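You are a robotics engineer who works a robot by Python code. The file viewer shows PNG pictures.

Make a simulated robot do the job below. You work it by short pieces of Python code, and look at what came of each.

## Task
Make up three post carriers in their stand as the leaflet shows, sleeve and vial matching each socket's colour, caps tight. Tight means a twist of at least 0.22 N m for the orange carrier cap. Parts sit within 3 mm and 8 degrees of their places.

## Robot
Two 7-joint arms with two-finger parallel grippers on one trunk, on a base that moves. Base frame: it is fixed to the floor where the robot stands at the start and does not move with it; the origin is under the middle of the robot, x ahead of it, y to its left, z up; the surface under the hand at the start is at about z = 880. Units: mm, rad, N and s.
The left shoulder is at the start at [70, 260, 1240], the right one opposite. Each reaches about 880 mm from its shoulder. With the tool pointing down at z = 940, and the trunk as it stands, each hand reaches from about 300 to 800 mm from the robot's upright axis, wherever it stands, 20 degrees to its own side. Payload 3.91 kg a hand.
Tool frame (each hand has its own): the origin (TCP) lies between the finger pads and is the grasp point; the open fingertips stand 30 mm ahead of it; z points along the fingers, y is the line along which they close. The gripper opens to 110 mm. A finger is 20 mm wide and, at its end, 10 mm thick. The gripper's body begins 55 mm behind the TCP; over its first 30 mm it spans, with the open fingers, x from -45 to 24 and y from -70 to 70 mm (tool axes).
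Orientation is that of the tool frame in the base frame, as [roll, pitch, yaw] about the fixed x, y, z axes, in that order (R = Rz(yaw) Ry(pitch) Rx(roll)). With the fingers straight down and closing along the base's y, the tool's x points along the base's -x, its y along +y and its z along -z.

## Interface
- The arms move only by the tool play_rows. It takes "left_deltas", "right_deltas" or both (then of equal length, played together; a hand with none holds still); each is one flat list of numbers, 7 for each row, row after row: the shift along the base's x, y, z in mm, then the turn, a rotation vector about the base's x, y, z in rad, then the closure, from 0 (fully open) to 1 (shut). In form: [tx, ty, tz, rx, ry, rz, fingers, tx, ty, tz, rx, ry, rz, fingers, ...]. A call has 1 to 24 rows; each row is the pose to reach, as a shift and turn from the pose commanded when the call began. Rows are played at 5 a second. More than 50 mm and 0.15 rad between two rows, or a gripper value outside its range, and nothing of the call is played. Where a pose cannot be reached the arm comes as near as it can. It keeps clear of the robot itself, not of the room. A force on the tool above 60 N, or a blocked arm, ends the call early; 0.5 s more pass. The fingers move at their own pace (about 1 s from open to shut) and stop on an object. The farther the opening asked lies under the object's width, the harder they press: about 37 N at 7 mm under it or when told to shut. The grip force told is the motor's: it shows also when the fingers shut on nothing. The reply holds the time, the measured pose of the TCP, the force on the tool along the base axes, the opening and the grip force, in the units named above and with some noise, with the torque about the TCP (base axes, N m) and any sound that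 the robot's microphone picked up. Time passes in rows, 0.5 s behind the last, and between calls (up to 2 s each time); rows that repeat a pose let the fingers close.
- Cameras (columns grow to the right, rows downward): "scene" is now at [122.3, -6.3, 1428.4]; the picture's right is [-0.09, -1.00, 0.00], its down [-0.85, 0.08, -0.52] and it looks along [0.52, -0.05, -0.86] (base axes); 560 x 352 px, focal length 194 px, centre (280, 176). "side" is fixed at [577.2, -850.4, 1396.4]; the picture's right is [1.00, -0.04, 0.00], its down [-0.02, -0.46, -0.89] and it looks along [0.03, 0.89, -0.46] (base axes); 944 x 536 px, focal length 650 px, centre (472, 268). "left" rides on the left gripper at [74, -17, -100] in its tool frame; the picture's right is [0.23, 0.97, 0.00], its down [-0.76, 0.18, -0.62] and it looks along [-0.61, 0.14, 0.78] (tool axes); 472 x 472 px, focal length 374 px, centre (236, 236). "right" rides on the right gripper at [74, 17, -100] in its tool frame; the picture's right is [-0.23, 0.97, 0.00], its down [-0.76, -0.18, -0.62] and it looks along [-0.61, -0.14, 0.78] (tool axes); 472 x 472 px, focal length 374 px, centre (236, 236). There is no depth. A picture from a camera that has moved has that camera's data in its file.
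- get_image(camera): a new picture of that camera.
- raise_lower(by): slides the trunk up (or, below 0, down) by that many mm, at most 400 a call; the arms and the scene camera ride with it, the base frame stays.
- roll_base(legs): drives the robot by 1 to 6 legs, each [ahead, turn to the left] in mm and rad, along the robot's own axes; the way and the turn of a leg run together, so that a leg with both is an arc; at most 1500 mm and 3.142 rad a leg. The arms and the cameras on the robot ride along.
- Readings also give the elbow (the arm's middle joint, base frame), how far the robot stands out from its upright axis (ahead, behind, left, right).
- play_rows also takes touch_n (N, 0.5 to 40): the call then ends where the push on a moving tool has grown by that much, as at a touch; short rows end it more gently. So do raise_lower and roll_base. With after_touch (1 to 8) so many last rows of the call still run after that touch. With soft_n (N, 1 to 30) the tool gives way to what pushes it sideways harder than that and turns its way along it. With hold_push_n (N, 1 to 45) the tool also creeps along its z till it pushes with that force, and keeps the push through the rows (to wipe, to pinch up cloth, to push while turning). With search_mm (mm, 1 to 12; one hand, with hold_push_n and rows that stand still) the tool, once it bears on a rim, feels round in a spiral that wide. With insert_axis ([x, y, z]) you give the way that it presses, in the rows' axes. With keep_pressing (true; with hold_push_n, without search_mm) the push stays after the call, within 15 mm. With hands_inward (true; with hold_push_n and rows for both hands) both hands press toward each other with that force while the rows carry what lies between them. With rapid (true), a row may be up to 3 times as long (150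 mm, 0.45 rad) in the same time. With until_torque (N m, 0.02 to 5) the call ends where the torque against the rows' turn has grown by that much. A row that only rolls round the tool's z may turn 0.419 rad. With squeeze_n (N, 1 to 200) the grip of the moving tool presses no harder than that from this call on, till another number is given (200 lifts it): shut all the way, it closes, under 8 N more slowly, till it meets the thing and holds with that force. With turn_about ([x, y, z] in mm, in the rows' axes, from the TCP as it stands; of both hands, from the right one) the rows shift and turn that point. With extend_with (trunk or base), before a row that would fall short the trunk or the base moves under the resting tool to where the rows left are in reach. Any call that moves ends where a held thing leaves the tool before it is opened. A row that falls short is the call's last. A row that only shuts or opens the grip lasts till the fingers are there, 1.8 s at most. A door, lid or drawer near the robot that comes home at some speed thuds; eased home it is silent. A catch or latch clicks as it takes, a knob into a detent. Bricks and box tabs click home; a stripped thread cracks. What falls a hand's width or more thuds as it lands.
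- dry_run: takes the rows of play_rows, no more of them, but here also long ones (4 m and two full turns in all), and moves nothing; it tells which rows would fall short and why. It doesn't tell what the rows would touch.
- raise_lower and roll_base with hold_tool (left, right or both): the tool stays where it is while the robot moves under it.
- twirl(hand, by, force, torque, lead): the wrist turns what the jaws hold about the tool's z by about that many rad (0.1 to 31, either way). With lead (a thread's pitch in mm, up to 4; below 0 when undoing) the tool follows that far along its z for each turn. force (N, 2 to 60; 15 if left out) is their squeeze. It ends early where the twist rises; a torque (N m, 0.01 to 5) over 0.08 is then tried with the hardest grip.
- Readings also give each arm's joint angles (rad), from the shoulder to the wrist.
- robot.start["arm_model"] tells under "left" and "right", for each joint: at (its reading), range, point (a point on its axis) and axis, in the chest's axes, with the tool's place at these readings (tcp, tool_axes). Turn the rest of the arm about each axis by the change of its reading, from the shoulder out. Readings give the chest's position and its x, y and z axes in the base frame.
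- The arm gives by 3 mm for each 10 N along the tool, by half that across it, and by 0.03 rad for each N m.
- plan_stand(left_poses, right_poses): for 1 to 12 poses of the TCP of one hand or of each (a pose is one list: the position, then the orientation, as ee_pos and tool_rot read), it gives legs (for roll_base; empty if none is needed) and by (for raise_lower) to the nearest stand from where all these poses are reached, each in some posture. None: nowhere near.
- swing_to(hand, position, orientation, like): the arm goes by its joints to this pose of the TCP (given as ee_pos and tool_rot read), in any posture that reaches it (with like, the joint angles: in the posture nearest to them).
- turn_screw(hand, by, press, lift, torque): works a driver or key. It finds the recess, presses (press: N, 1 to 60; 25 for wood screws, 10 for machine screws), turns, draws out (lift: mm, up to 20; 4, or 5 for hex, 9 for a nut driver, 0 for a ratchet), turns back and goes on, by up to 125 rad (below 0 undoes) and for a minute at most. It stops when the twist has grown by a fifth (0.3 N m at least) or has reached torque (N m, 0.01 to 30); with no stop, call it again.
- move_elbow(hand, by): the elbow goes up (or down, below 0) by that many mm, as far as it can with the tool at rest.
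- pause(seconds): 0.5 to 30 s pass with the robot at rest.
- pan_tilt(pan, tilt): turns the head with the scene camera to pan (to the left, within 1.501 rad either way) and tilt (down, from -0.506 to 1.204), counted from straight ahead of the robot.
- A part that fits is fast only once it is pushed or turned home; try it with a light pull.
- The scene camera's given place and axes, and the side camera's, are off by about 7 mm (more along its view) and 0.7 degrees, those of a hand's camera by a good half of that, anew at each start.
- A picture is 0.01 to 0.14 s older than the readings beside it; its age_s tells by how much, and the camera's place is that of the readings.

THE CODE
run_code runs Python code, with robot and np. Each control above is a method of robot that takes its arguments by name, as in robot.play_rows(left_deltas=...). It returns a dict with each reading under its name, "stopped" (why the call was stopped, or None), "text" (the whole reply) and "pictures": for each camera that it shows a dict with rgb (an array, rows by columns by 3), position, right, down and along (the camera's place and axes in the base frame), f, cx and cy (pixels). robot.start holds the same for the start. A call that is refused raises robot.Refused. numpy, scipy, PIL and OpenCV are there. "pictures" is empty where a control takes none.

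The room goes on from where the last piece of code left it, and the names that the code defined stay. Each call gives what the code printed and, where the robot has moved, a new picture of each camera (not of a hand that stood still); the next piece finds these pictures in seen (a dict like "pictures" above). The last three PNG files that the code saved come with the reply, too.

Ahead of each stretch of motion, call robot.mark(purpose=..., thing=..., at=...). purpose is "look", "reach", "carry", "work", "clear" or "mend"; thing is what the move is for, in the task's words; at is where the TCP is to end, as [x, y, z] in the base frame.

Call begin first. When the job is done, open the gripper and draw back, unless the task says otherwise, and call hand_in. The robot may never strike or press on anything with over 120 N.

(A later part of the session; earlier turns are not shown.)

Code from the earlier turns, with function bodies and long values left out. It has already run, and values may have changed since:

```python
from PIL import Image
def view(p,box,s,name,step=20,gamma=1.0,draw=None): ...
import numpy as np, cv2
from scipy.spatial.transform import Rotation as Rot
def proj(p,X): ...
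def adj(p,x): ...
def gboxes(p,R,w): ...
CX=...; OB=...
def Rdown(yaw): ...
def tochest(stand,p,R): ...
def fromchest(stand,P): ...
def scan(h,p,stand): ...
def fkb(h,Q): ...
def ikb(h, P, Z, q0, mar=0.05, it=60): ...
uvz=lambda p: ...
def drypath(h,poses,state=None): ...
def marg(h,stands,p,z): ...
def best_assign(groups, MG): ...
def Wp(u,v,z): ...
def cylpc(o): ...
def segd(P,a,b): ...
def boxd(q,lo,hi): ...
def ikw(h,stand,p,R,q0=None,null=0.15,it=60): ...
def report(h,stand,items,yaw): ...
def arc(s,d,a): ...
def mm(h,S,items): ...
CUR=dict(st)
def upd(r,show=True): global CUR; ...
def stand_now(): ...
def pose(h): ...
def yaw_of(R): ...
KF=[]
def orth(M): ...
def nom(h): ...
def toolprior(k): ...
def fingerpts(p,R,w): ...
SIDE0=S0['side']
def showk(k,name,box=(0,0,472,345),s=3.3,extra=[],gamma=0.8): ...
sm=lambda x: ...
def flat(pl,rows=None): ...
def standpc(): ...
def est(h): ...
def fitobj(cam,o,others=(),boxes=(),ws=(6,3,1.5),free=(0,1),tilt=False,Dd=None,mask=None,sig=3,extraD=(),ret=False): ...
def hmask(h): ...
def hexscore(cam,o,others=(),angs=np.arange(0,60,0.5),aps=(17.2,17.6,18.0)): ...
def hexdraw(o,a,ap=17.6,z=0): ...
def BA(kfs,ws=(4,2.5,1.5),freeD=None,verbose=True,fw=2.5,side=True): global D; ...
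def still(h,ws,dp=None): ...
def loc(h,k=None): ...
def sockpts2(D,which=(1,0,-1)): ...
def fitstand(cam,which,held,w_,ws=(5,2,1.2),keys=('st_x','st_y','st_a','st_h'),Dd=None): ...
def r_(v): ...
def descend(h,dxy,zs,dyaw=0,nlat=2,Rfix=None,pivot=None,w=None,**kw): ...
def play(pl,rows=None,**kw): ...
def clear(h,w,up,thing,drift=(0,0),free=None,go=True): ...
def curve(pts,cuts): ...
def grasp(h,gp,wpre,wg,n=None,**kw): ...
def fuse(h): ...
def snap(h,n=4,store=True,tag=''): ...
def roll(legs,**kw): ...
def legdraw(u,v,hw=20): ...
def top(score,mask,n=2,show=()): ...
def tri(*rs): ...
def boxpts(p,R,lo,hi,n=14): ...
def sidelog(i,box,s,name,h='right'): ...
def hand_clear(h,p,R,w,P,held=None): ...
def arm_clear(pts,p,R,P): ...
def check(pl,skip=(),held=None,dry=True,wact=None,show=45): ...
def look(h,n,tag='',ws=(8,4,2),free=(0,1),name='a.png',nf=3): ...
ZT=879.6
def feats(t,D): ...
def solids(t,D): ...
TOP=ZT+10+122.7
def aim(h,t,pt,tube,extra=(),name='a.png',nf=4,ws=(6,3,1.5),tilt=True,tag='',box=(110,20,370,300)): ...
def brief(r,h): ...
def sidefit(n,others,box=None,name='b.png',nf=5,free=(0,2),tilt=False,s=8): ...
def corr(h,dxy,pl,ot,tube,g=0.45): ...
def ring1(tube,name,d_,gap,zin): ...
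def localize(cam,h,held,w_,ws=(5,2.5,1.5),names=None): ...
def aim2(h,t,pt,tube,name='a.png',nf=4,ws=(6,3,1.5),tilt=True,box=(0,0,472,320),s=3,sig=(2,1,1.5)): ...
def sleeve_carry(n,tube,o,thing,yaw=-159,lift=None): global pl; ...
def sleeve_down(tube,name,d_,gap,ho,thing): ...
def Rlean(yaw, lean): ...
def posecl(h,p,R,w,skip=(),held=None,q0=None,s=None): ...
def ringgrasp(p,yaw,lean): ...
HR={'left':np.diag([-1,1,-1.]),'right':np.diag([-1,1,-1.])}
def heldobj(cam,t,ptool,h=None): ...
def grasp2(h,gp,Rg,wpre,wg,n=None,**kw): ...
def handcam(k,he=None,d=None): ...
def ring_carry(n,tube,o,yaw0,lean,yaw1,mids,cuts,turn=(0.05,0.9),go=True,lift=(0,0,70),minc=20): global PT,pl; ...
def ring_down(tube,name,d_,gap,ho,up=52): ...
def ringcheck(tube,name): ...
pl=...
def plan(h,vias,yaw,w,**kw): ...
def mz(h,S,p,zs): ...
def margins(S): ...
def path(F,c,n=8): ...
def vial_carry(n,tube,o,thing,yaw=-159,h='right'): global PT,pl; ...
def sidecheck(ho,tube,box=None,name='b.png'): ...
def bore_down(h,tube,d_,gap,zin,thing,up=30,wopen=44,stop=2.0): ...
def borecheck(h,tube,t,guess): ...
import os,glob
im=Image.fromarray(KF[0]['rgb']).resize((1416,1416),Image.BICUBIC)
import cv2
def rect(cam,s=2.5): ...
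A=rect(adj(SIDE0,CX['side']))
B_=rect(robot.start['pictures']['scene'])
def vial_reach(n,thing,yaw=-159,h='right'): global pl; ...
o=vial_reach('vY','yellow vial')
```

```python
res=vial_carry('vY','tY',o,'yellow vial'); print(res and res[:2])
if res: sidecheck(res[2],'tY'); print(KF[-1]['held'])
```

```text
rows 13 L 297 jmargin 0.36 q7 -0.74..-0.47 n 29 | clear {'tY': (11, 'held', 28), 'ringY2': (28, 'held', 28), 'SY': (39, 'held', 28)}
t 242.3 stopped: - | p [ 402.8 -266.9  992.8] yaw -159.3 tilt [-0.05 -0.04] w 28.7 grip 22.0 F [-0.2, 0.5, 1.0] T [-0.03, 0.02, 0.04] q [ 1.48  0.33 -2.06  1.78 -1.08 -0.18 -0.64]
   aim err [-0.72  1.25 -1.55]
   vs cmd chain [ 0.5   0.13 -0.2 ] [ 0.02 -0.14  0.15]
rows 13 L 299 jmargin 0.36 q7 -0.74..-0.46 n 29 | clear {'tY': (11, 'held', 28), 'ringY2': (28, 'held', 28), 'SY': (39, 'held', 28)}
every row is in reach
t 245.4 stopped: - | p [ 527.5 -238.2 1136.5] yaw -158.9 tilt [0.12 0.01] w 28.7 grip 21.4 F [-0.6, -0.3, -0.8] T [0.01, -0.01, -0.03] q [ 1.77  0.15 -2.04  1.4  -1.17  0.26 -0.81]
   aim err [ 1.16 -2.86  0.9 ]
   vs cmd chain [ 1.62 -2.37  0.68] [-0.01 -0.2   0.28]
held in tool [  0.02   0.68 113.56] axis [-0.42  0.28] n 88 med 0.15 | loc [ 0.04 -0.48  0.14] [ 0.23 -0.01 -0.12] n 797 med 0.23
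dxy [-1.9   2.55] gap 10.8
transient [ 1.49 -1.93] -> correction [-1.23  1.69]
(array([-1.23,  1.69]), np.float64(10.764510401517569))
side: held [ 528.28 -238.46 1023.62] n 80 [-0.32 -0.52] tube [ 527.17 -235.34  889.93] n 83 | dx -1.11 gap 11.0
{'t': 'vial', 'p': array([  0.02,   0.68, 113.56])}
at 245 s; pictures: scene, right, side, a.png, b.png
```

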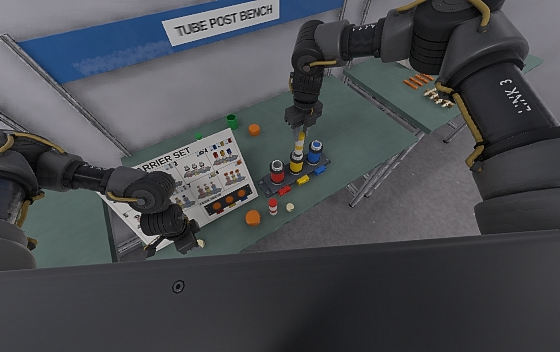

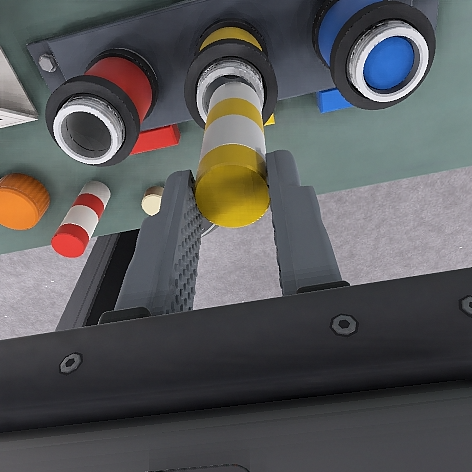

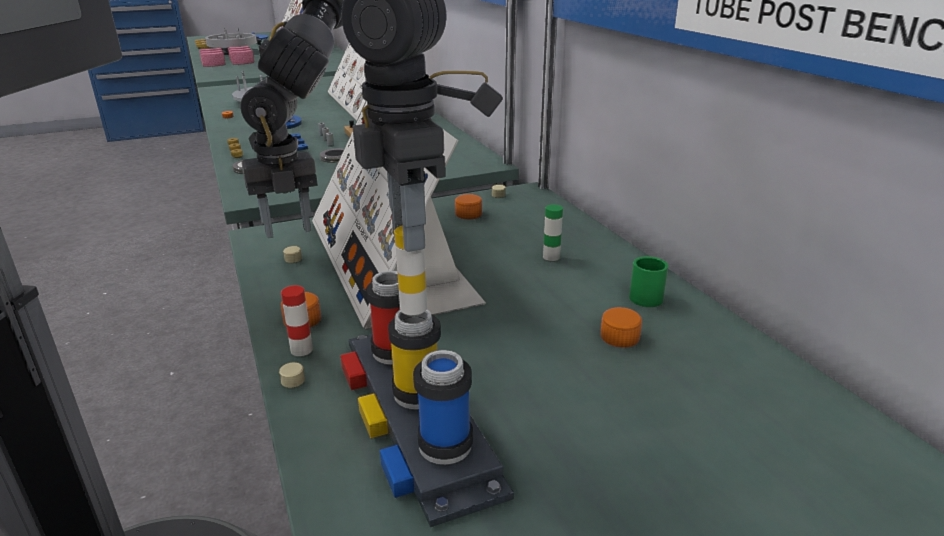

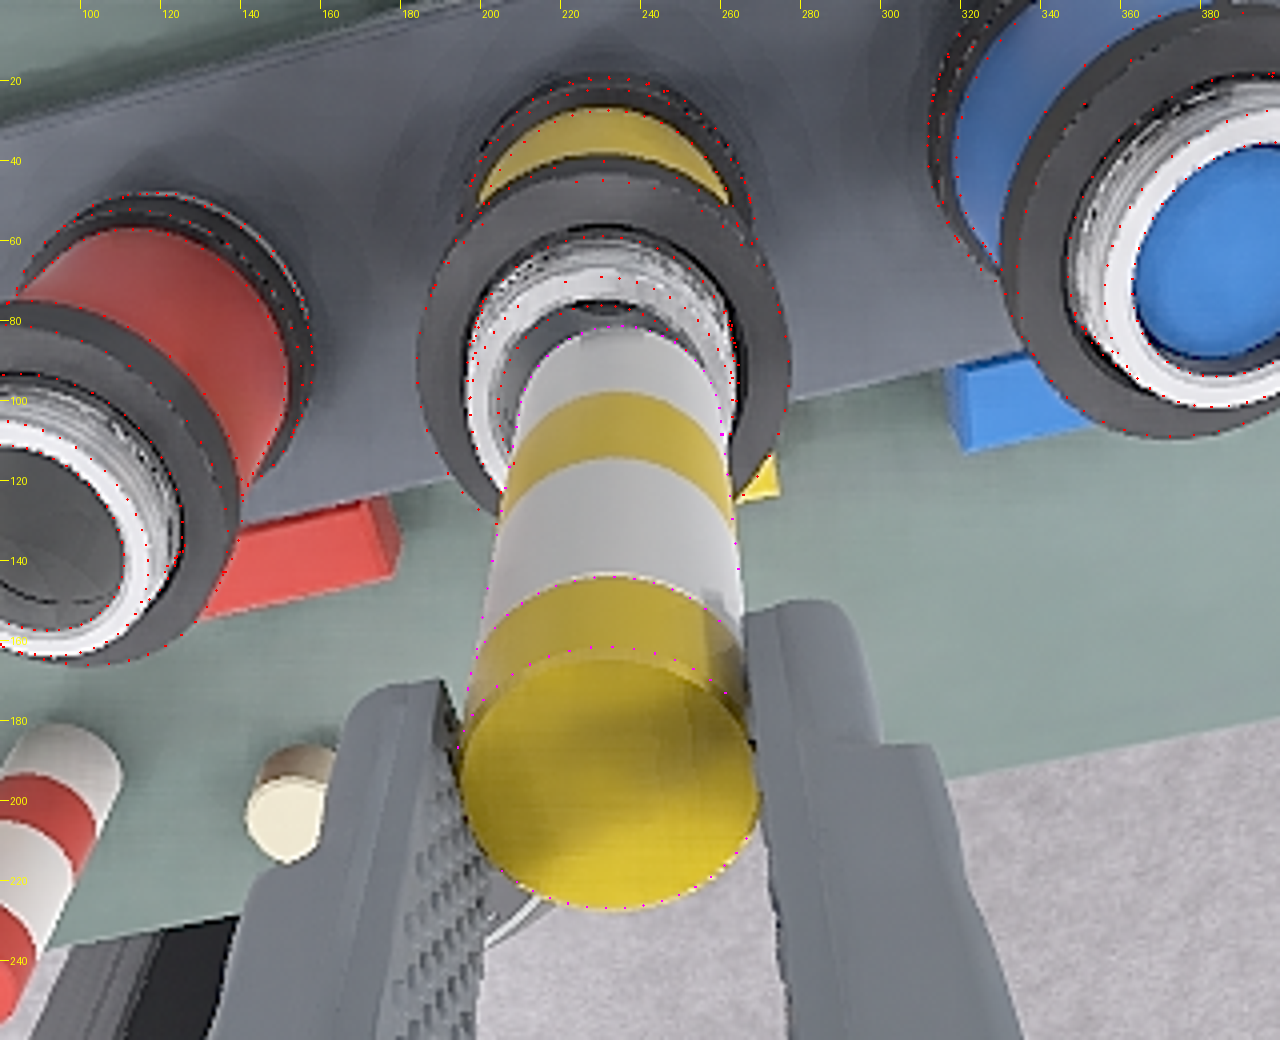

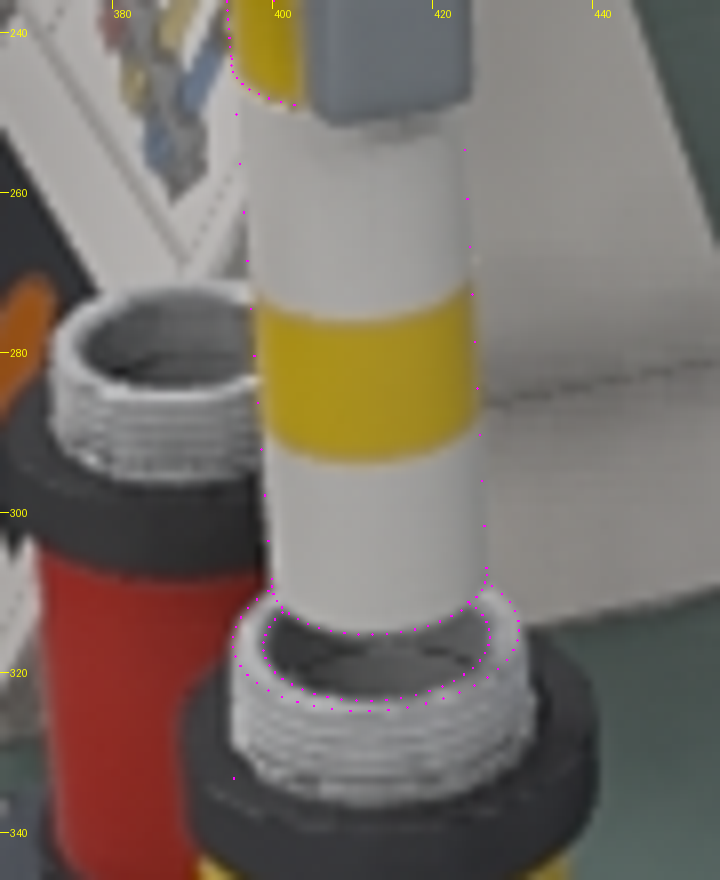

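```python
if bore_down('right','tY',np.array([-0.9,1.7]),res[1],113.6,'yellow vial'):
    c,ot=borecheck('right','tY','vial',[(7,(255,0,0))]); os.replace('a.png','b.png')
    o=vial_reach('vR','red vial')
```

```text
t 249.9 stopped: - | p [ 525.9 -235.6 1044. ] yaw -158.7 tilt [ 0.16 -0.1 ] w 28.7 grip 21.9 F [1.2, 0.2, 1.1] T [-0.01, -0.05, 0.0] q [ 1.6   0.11 -2.1   1.3  -1.07  0.16 -0.85]
   aim err [-0.97  0.54  0.01]
   vs cmd chain [ 0.92 -1.47  0.54] [-0.12 -0.24  0.4 ]
went down 92.3 of 92.4; tips over rim 1.8
t 251.9 stopped: - | p [ 526.  -234.2 1073.6] yaw -158.7 tilt [ 0.27 -0.06] w 43.9 grip 0.0 F [0.5, -0.3, 0.4] T [-0.01, -0.01, 0.01] q [ 1.65  0.13 -2.07  1.34 -1.11  0.18 -0.83]
   aim err [ 0.59  1.34 -0.48]
   vs cmd chain [ 1.02 -0.07  0.14] [-0.07 -0.34  0.4 ]
[]
tube [1.26 0.45 0.64] 0.1325685167052023
rows 11 L 245 jmargin 0.30 q7 -0.83..-0.18 n 24 | clear {'vR': (20, 'fing', 23), 'tY': (32, 'fing', 0), 'tR': (33, 'fing', 6)}
every row is in reach
t 254.4 stopped: - | p [ 362.  -106.  1017.6] yaw -159.1 tilt [-0.25  0.  ] w 51.5 grip 0.0 F [0.6, 0.0, 0.1] T [0.05, 0.0, -0.02] q [ 1.52 -0.07 -2.    1.77 -1.16 -0.13 -0.24]
   aim err [ 0.42 -1.4  -2.3 ]
   vs cmd chain [ 2.05 -1.94 -2.5 ] [-0.08 -0.05  0.2 ]
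vR [ 362.05 -105.23  879.84] n 132 med 0.15 vs map [ 0.47 -0.63  0.4 ] in tool [  0.58  -0.47 138.96]
at 254 s; pictures: scene, right, side, b.png, a.png
```

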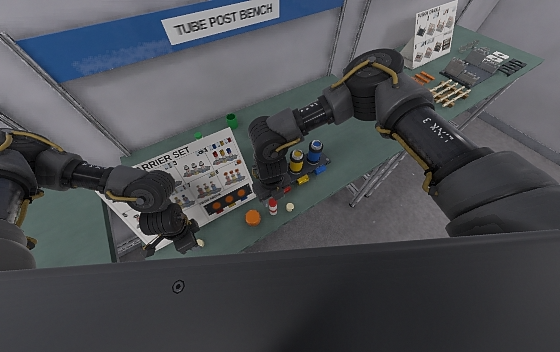

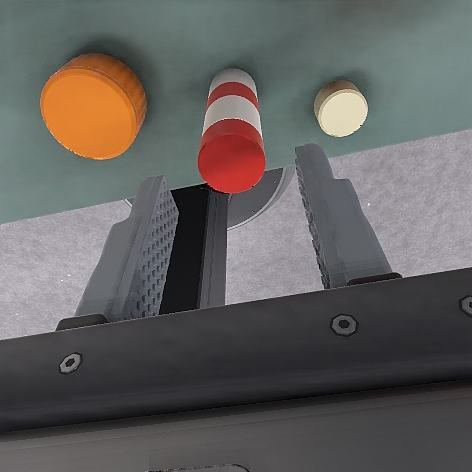

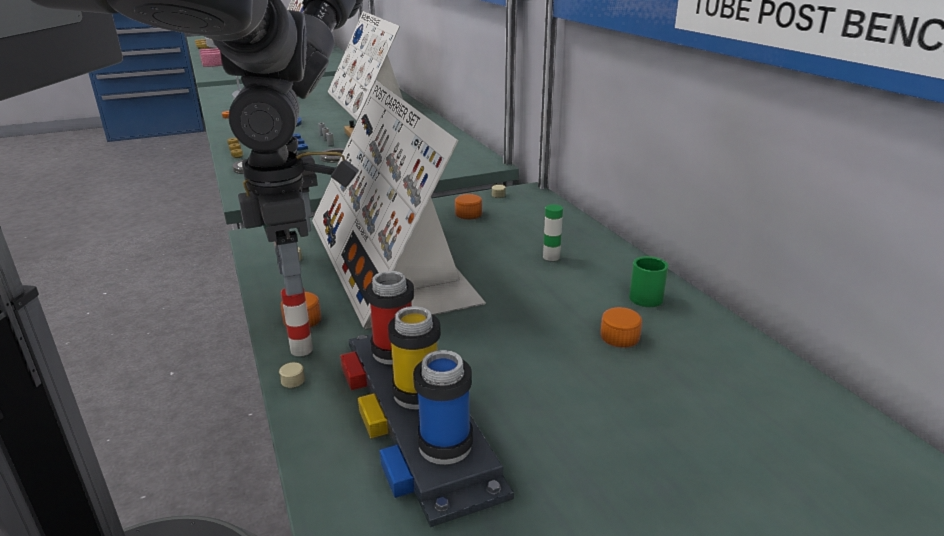

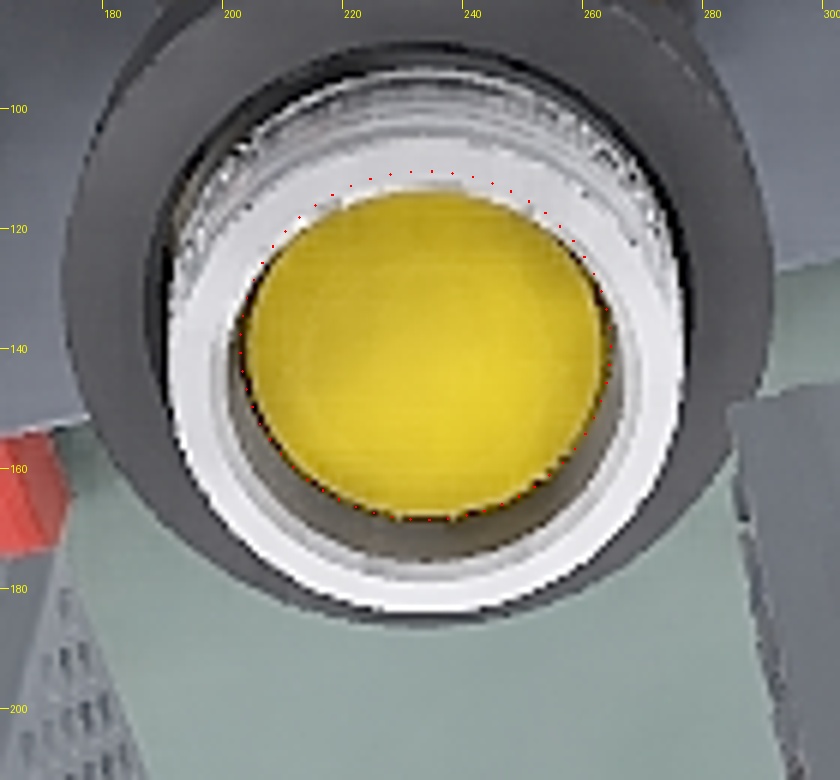

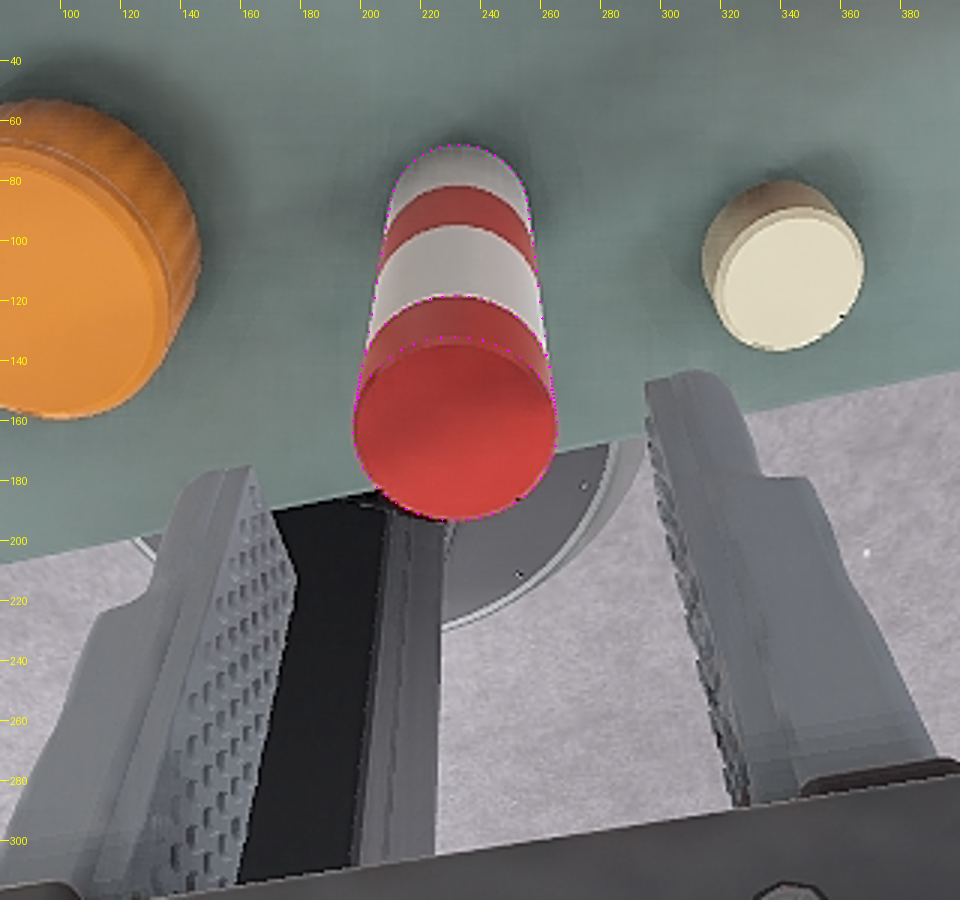

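```python
res=vial_carry('vR','tR',o,'red vial'); print(res and res[:2])
if res: sidecheck(res[2],'tR'); print(KF[-1]['held'])
```

```text
rows 13 L 308 jmargin 0.32 q7 -0.52..-0.10 n 30 | clear {'tR': (11, 'held', 29), 'ringR2': (28, 'held', 29), 'stand': (36, 'held', 0), 'plugA': (37, 'held', 0), 'SR': (39, 'held', 29), 'capA': (42, 'held', 0)}
t 255.9 stopped: - | p [ 360.1 -104.3  994.2] yaw -159.1 tilt [0.21 0.24] w 28.6 grip 19.5 F [0.0, -0.4, 0.6] T [0.0, -0.01, -0.01] q [ 1.47 -0.08 -2.03  1.73 -1.14 -0.18 -0.28]
   aim err [-1.95  0.93  0.18]
   vs cmd chain [ 0.51 -0.89 -1.12] [ 0.16 -0.3   0.13]
rows 13 L 309 jmargin 0.32 q7 -0.52..-0.09 n 30 | clear {'tR': (11, 'held', 29), 'ringR2': (28, 'held', 29), 'stand': (37, 'held', 1), 'plugA': (38, 'held', 0), 'SR': (39, 'held', 29), 'capA': (41, 'held', 0)}
every row is in reach
t 258.9 stopped: - | p [ 491.9 -146.1 1136. ] yaw -159.1 tilt [0.15 0.09] w 28.5 grip 21.9 F [1.0, 0.5, -1.1] T [-0.01, 0.0, 0.0] q [ 1.78 -0.01 -2.    1.47 -1.16  0.25 -0.58]
   aim err [-1.19  0.09  0.4 ]
   vs cmd chain [ 0.11 -0.86 -0.65] [ 0.18 -0.41  0.09]
held in tool [  0.25   0.9  115.  ] axis [-0.02  0.7 ] n 94 med 0.13 | loc [0.74 0.26 0.96] [-0.02 -0.02 -0.44] n 522 med 0.20
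dxy [-0.39  0.02] gap 10.4
transient [-0.28  0.63] -> correction [-0.51  0.31]
(array([-0.51,  0.31]), np.float64(10.375711448989378))
side: held [ 493.26 -146.99 1022.06] n 76 [ 0.48 -0.53] tube [ 493.33 -146.19  889.32] n 89 | dx 0.06 gap 10.1
{'t': 'vial', 'p': array([  0.25,   0.9 , 115.  ])}
at 259 s; pictures: scene, right, side, a.png, b.png
```

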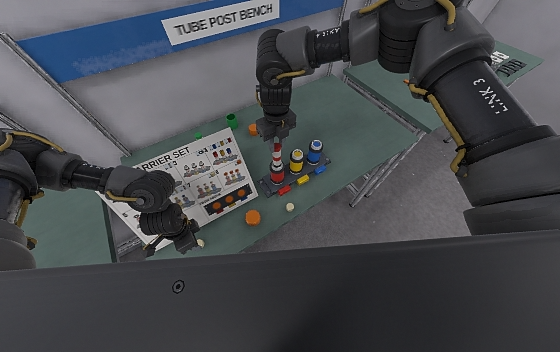

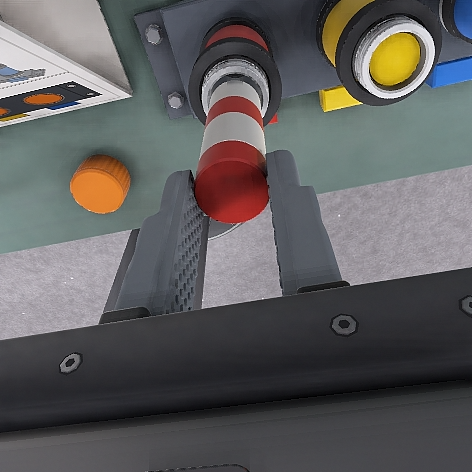

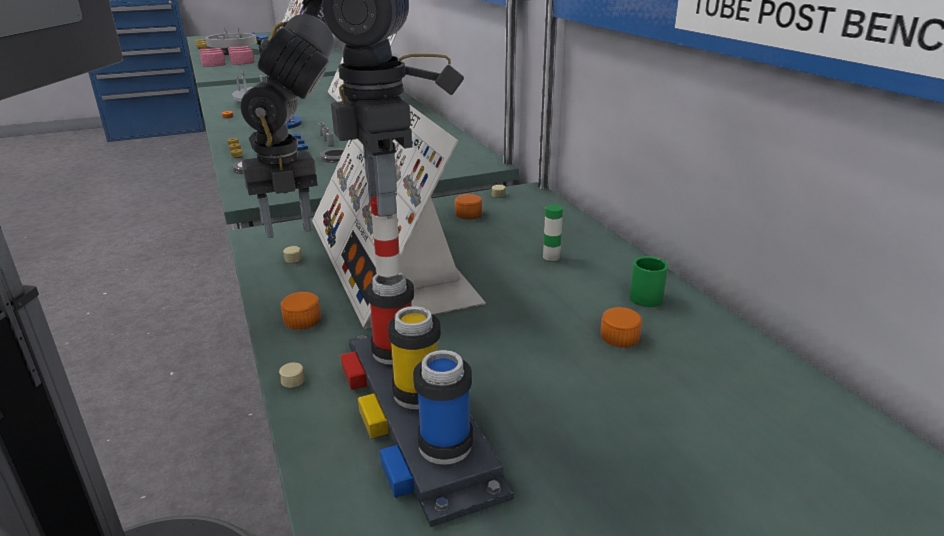

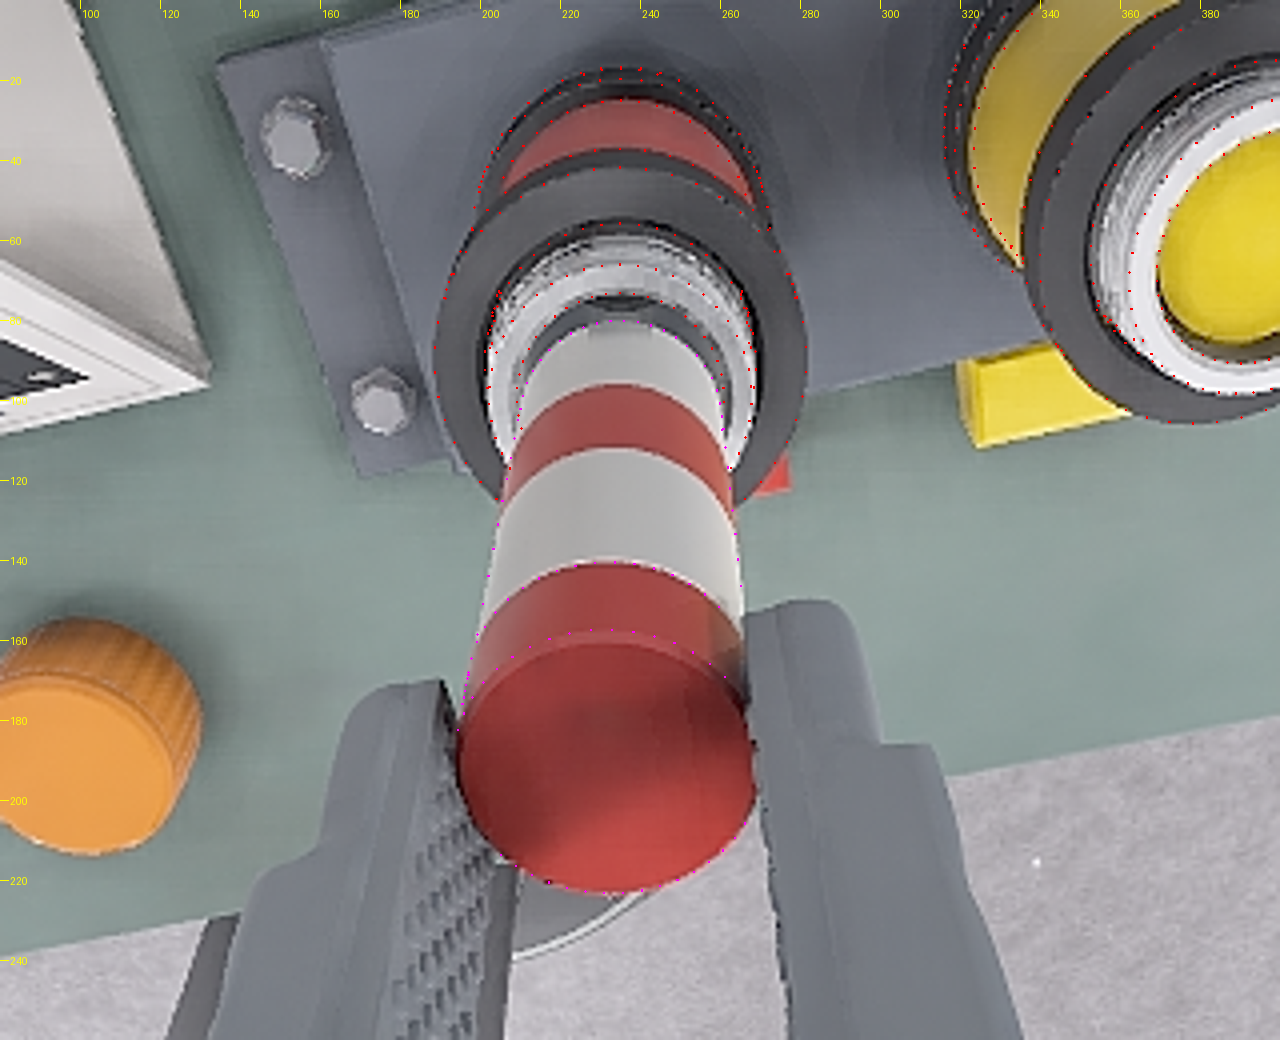

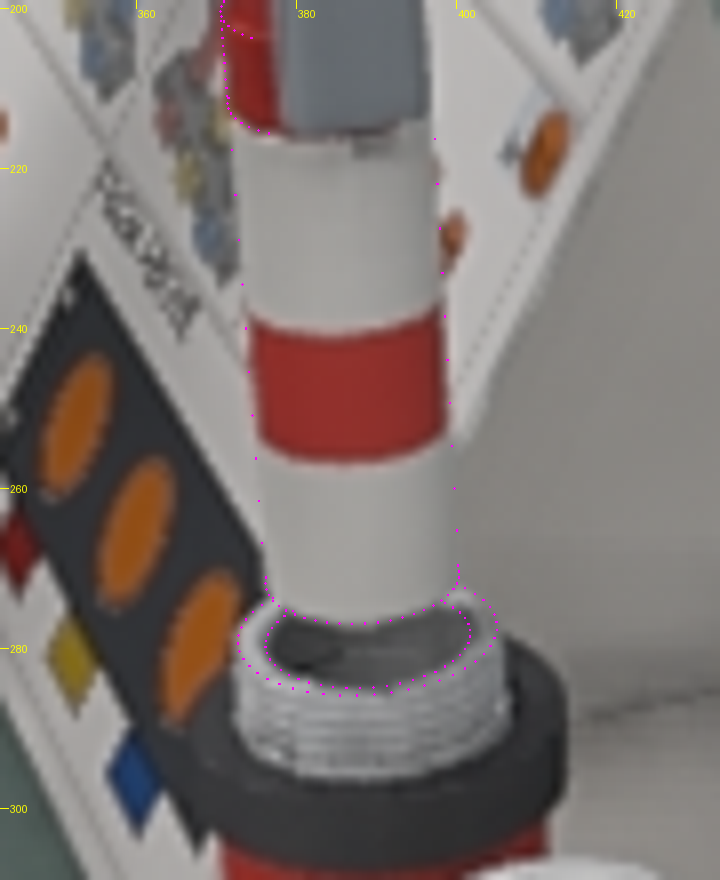

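```python
if bore_down('right','tR',np.array([-0.3,0.3]),res[1],115.0,'red vial'):
    c,ot=borecheck('right','tR','vial',[(7,(0,255,0))]); os.replace('a.png','b.png')
    g=np.r_[OB['plugA']['p'][:2],ZT+17.1+21.8]; p0=est('right')[0]
    pl=plan('right',[np.r_[g[:2],p0[2]],g+[0,0,32]],-110,50,cuts=((65,70),),turn=(0.05,0.75),wwin=(0.1,0.7))
    print(posecl('right',g,Rdown(np.radians(-110)),42,skip=('plugA',),q0=np.array(CUR['right_joint angles']))[:4])
    print(check(pl))
```

```text
t 263.5 stopped: - | p [ 491.3 -147.6 1044.4] yaw -159.1 tilt [0.15 0.09] w 28.5 grip 22.4 F [-1.0, -0.2, 2.2] T [0.02, 0.02, -0.01] q [ 1.61 -0.04 -2.09  1.36 -1.07  0.14 -0.64]
   aim err [-0.48 -1.57  1.21]
   vs cmd chain [-0.19 -2.66  1.13] [ 0.18 -0.41  0.09]
went down 92.3 of 93.4; tips over rim 1.9
t 265.1 stopped: - | p [ 492.4 -146.6 1072.6] yaw -159.1 tilt [0.15 0.09] w 43.7 grip 0.1 F [-0.7, -0.9, -0.1] T [-0.03, -0.02, -0.03] q [ 1.66 -0.03 -2.05  1.4  -1.1   0.17 -0.62]
   aim err [ 0.1   0.33 -1.63]
   vs cmd chain [ 0.91 -1.66 -0.67] [ 0.18 -0.41  0.09]
[]
tube [-0.12 -0.96  0.75] 0.13684315090753857
(array([ 1.35,  0.06, -2.17,  1.66, -0.97, -0.27, -1.34]), np.float64(5.792370517040429e-08), np.float64(0.39423835313139355), {'SR': (39, 'body'), 'ringR2': (35, 'body')})
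rows 12 L 228 jmargin 0.40 q7 -1.27..-0.59 n 22 | clear {'plugA': (26, 'fing', 21), 'tR': (31, 'fing', 1), 'ringR2': (36, 'body', 21), 'stand': (44, 'fing', 21), 'SR': (44, 'body', 21)}
every row is in reach
26.054405039110115
at 265 s; pictures: scene, right, side, b.png
```

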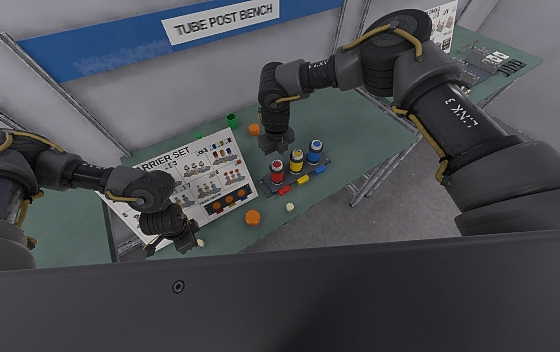

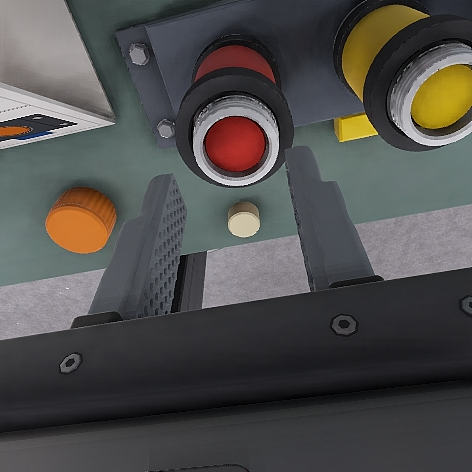

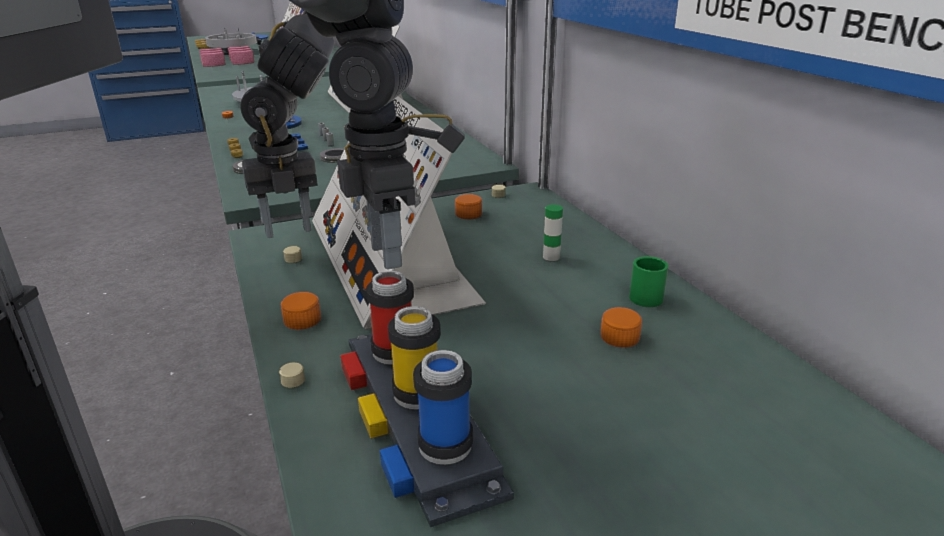

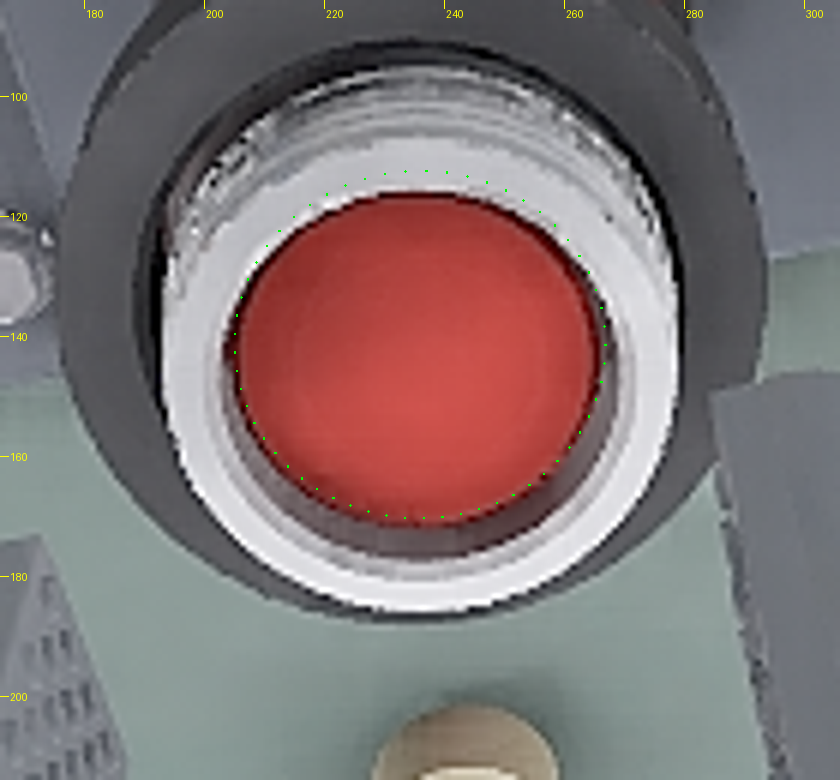

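```python
robot.mark(purpose='reach',thing='cream plug',at=g.tolist())
r=play(pl)
k,c,o=look('right','plugA',free=(0,1,2))
o2=fitobj(c,o,boxes=gboxes(c['p'],c['R'],k['w']),mask=hmask('right'),ws=(3,2,1.5),free=(0,1),extraD=('plug_r','plug_h')); print(o2['D'],o2['p'])
view(c,(190,100,280,200),9,'b.png',gamma=1.0)
```

```text
t 267.9 stopped: - | p [ 364.4 -170.9  949.9] yaw -110.0 tilt [-0.11 -0.2 ] w 49.8 grip 0.1 F [-0.1, 0.2, -0.5] T [0.0, 0.04, -0.01] q [ 1.46  0.04 -2.21  1.75 -0.96 -0.21 -1.24]
   aim err [ 0.7   1.14 -0.6 ]
   vs cmd chain [ 1.82  0.04 -1.3 ] [0.14 0.06 0.24]
plugA [ 363.9  -172.32  879.11] n 76 med 0.08 vs map [ 0.2  -0.27 -0.33] in tool [-1.45 -0.13 71.26]
{'plug_r': 14.82, 'plug_h': 16.9} [ 363.85 -172.39  879.11]
at 268 s; pictures: scene, right, side, a.png, b.png
```

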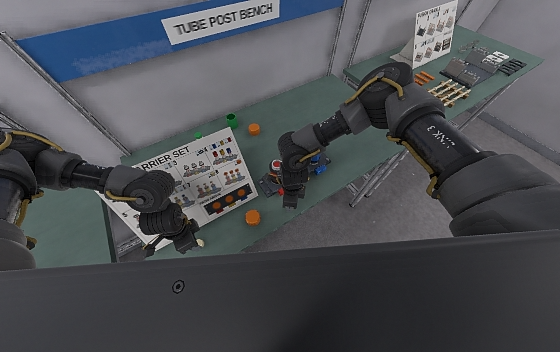

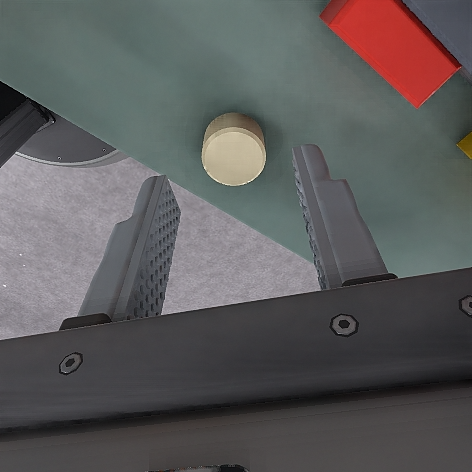

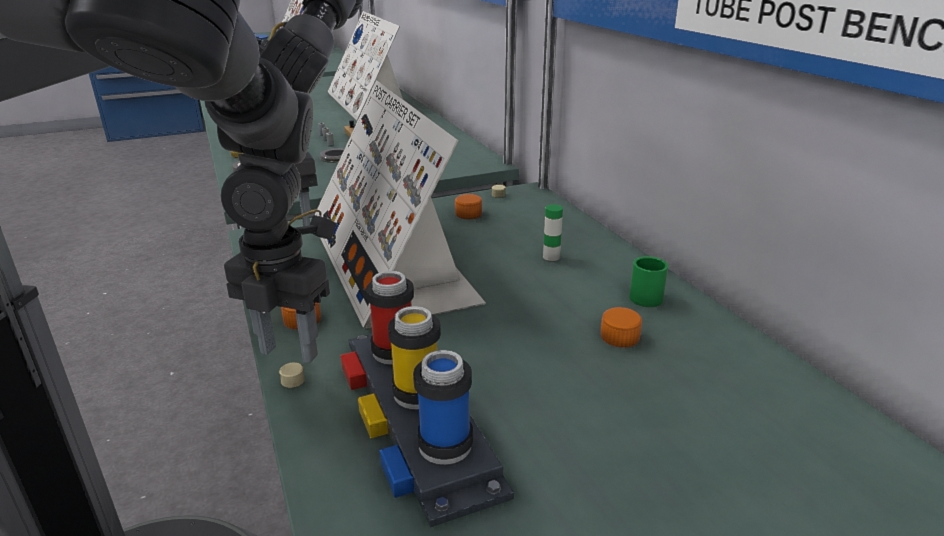

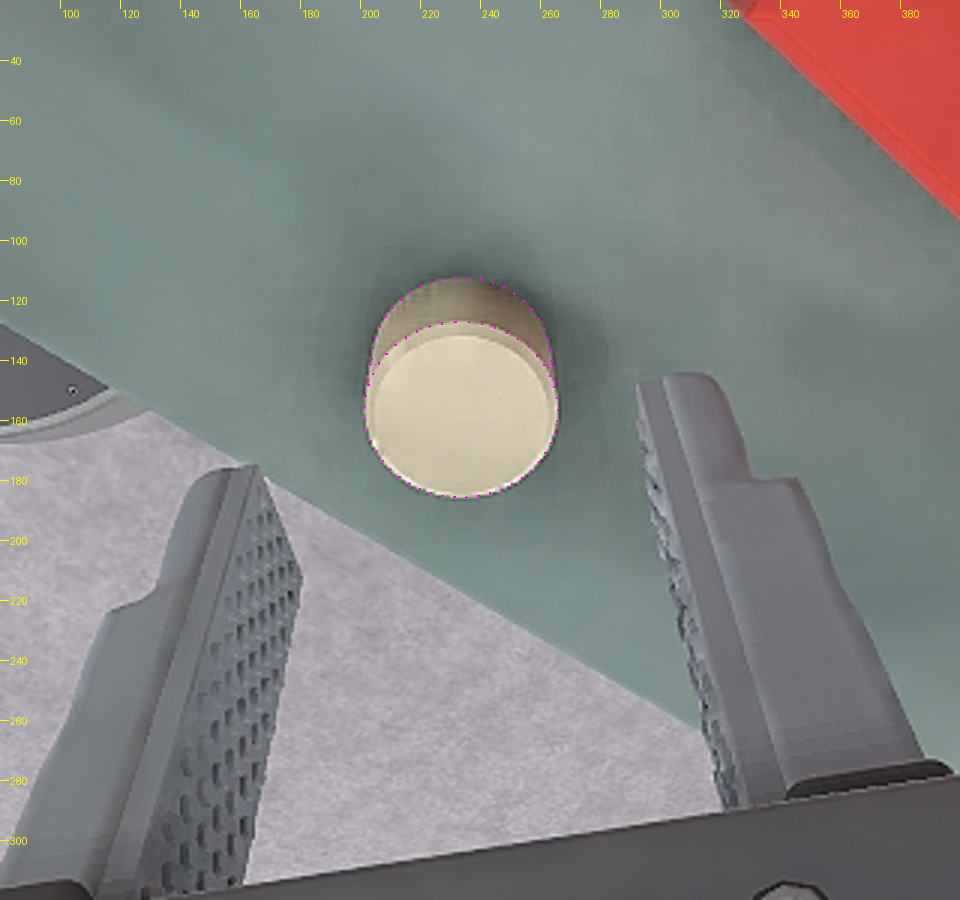

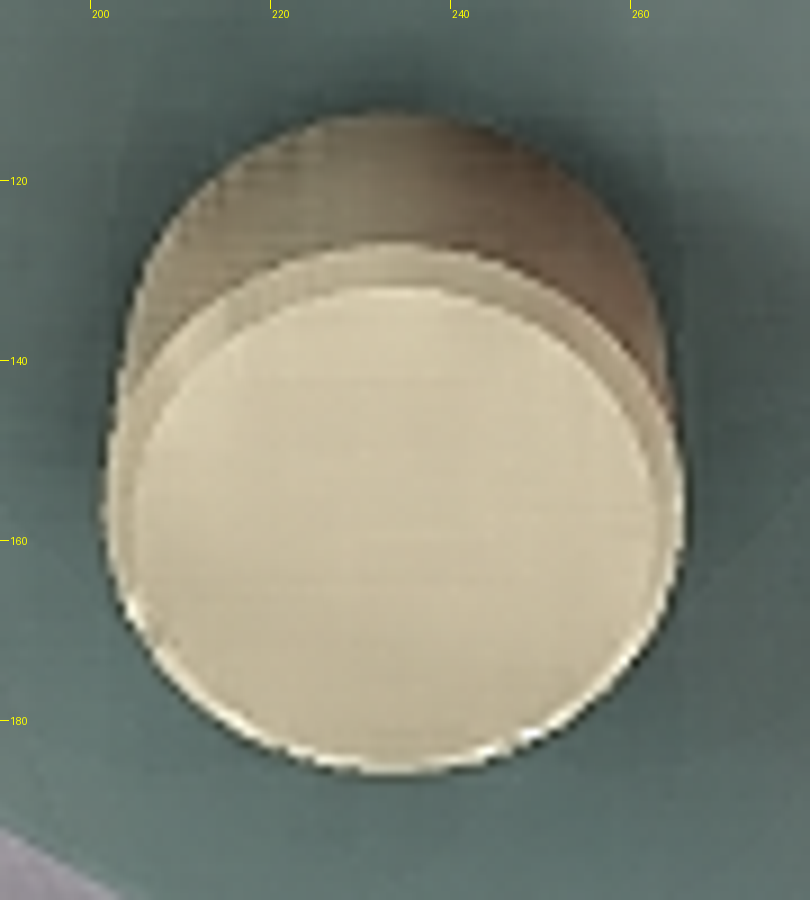

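```python
def plug_carry(h,n,tube,o,yaw0,yaw1,mids=(),cuts=((70,55),(50,28)),lift=None,turn=(0.1,0.85),Rg=None,minc=12):
    global pl,PT
    Rg=Rdown(np.radians(yaw0)); gp=np.r_[o['p'][:2],0.5*(ZT+o['p'][2])+38.6]; PT=np.array([0,0,38.6])
    hover=np.r_[OB[tube]['p'][:2],TOP+9+38.6]
    vias=lambda p:[np.r_[p[:2],lift or hover[2]+30]]+list(mids)+[hover+[0,0,36],hover]
    pl=plan(h,vias(gp),yaw1,23.5,cuts=cuts,w0=23.5,start=(gp,Rg),turn=turn)
    if check(pl,skip=(n,tube),held=(15,20,38.6),wact=29,dry=False)<=minc or len(pl['rows'])>24: return
    r=grasp2(h,gp,Rg,41,23.5); k,c=fuse(h)
    HR[h]=c['R'].T@Rot.from_euler('z',np.radians(yaw0)).as_matrix()
    pl=plan(h,vias(c['p']),yaw1,23.5,cuts=cuts,w0=23.5,turn=turn)
    if check(pl,skip=(n,),held=(15,20,38.6),wact=29)>5 and 26<r[h+'_width']<31.5:
        robot.mark(purpose='carry',thing='cream plug',at=[*hover[:2],TOP+31.5])
        r=play(pl); OB.pop(n)
        dxy,gap,ho,ot=aim2(h,'plug',PT,tube,box=(80,0,400,260),s=4,sig=(2,1,1.5)); return corr(h,dxy,pl,ot,tube),gap,ho
res=plug_carry('right','plugA','tB',o,-110,-110,cuts=((60,70),(55,28))); print(res and res[:2])
if res: sidecheck(res[2],'tB'); print(KF[-1]['held'])
```

```text
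rows 15 L 417 jmargin 0.37 q7 -1.90..-1.11 n 41 | clear {'ringB2': (27, 'held', 40), 'ringR2': (35, 'body', 0), 'SR': (39, 'body', 0), 'SB': (39, 'held', 40), 'stand': (43, 'fing', 0), 'tR': (44, 'body', 0)}
t 270.0 stopped: - | p [ 362.1 -172.1  919.5] yaw -109.8 tilt [-0.14  0.05] w 28.0 grip 21.3 F [-0.9, -1.3, 1.7] T [0.02, 0.0, -0.01] q [ 1.37  0.05 -2.21  1.66 -0.94 -0.26 -1.32]
   aim err [-1.8   0.22  1.55]
   vs cmd chain [0.34 0.5  0.7 ] [0.2  0.2  0.43]
rows 15 L 417 jmargin 0.37 q7 -1.90..-1.11 n 41 | clear {'tB': (11, 'held', 40), 'ringB2': (27, 'held', 40), 'ringR2': (36, 'body', 0), 'SB': (39, 'held', 40), 'SR': (39, 'body', 0), 'stand': (44, 'fing', 0), 'tR': (45, 'body', 0)}
every row is in reach
t 273.4 stopped: - | p [ 560.  -326.5 1060. ] yaw -109.8 tilt [0.09 0.15] w 28.0 grip 21.6 F [0.3, -0.7, 0.5] T [0.02, 0.0, -0.02] q [ 1.65  0.22 -2.2   1.18 -1.02  0.29 -1.9 ]
   aim err [-0.18 -3.01  0.1 ]
   vs cmd chain [ 0.82 -2.12  0.71] [0.36 0.08 0.64]
held in tool [ 0.65 -0.17 38.94] axis [0.13 0.03] n 52 med 0.06 | loc [0.24 0.67 0.4 ] [-0.05  0.21  0.15] n 326 med 0.29
dxy [0.18 1.92] gap 9.6
transient [-0.31 -2.65] -> correction [0.04 0.73]
(array([0.04, 0.73]), np.float64(9.57535921225373))
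side: held [ 559.18 -325.84 1021.02] n 46 [ 0.31 -0.97] tube [ 560.5  -323.49  889.53] n 93 | dx 1.32 gap 8.8
{'t': 'plug', 'p': array([ 0.65, -0.17, 38.94])}
at 273 s; pictures: scene, right, side, a.png, b.png
```

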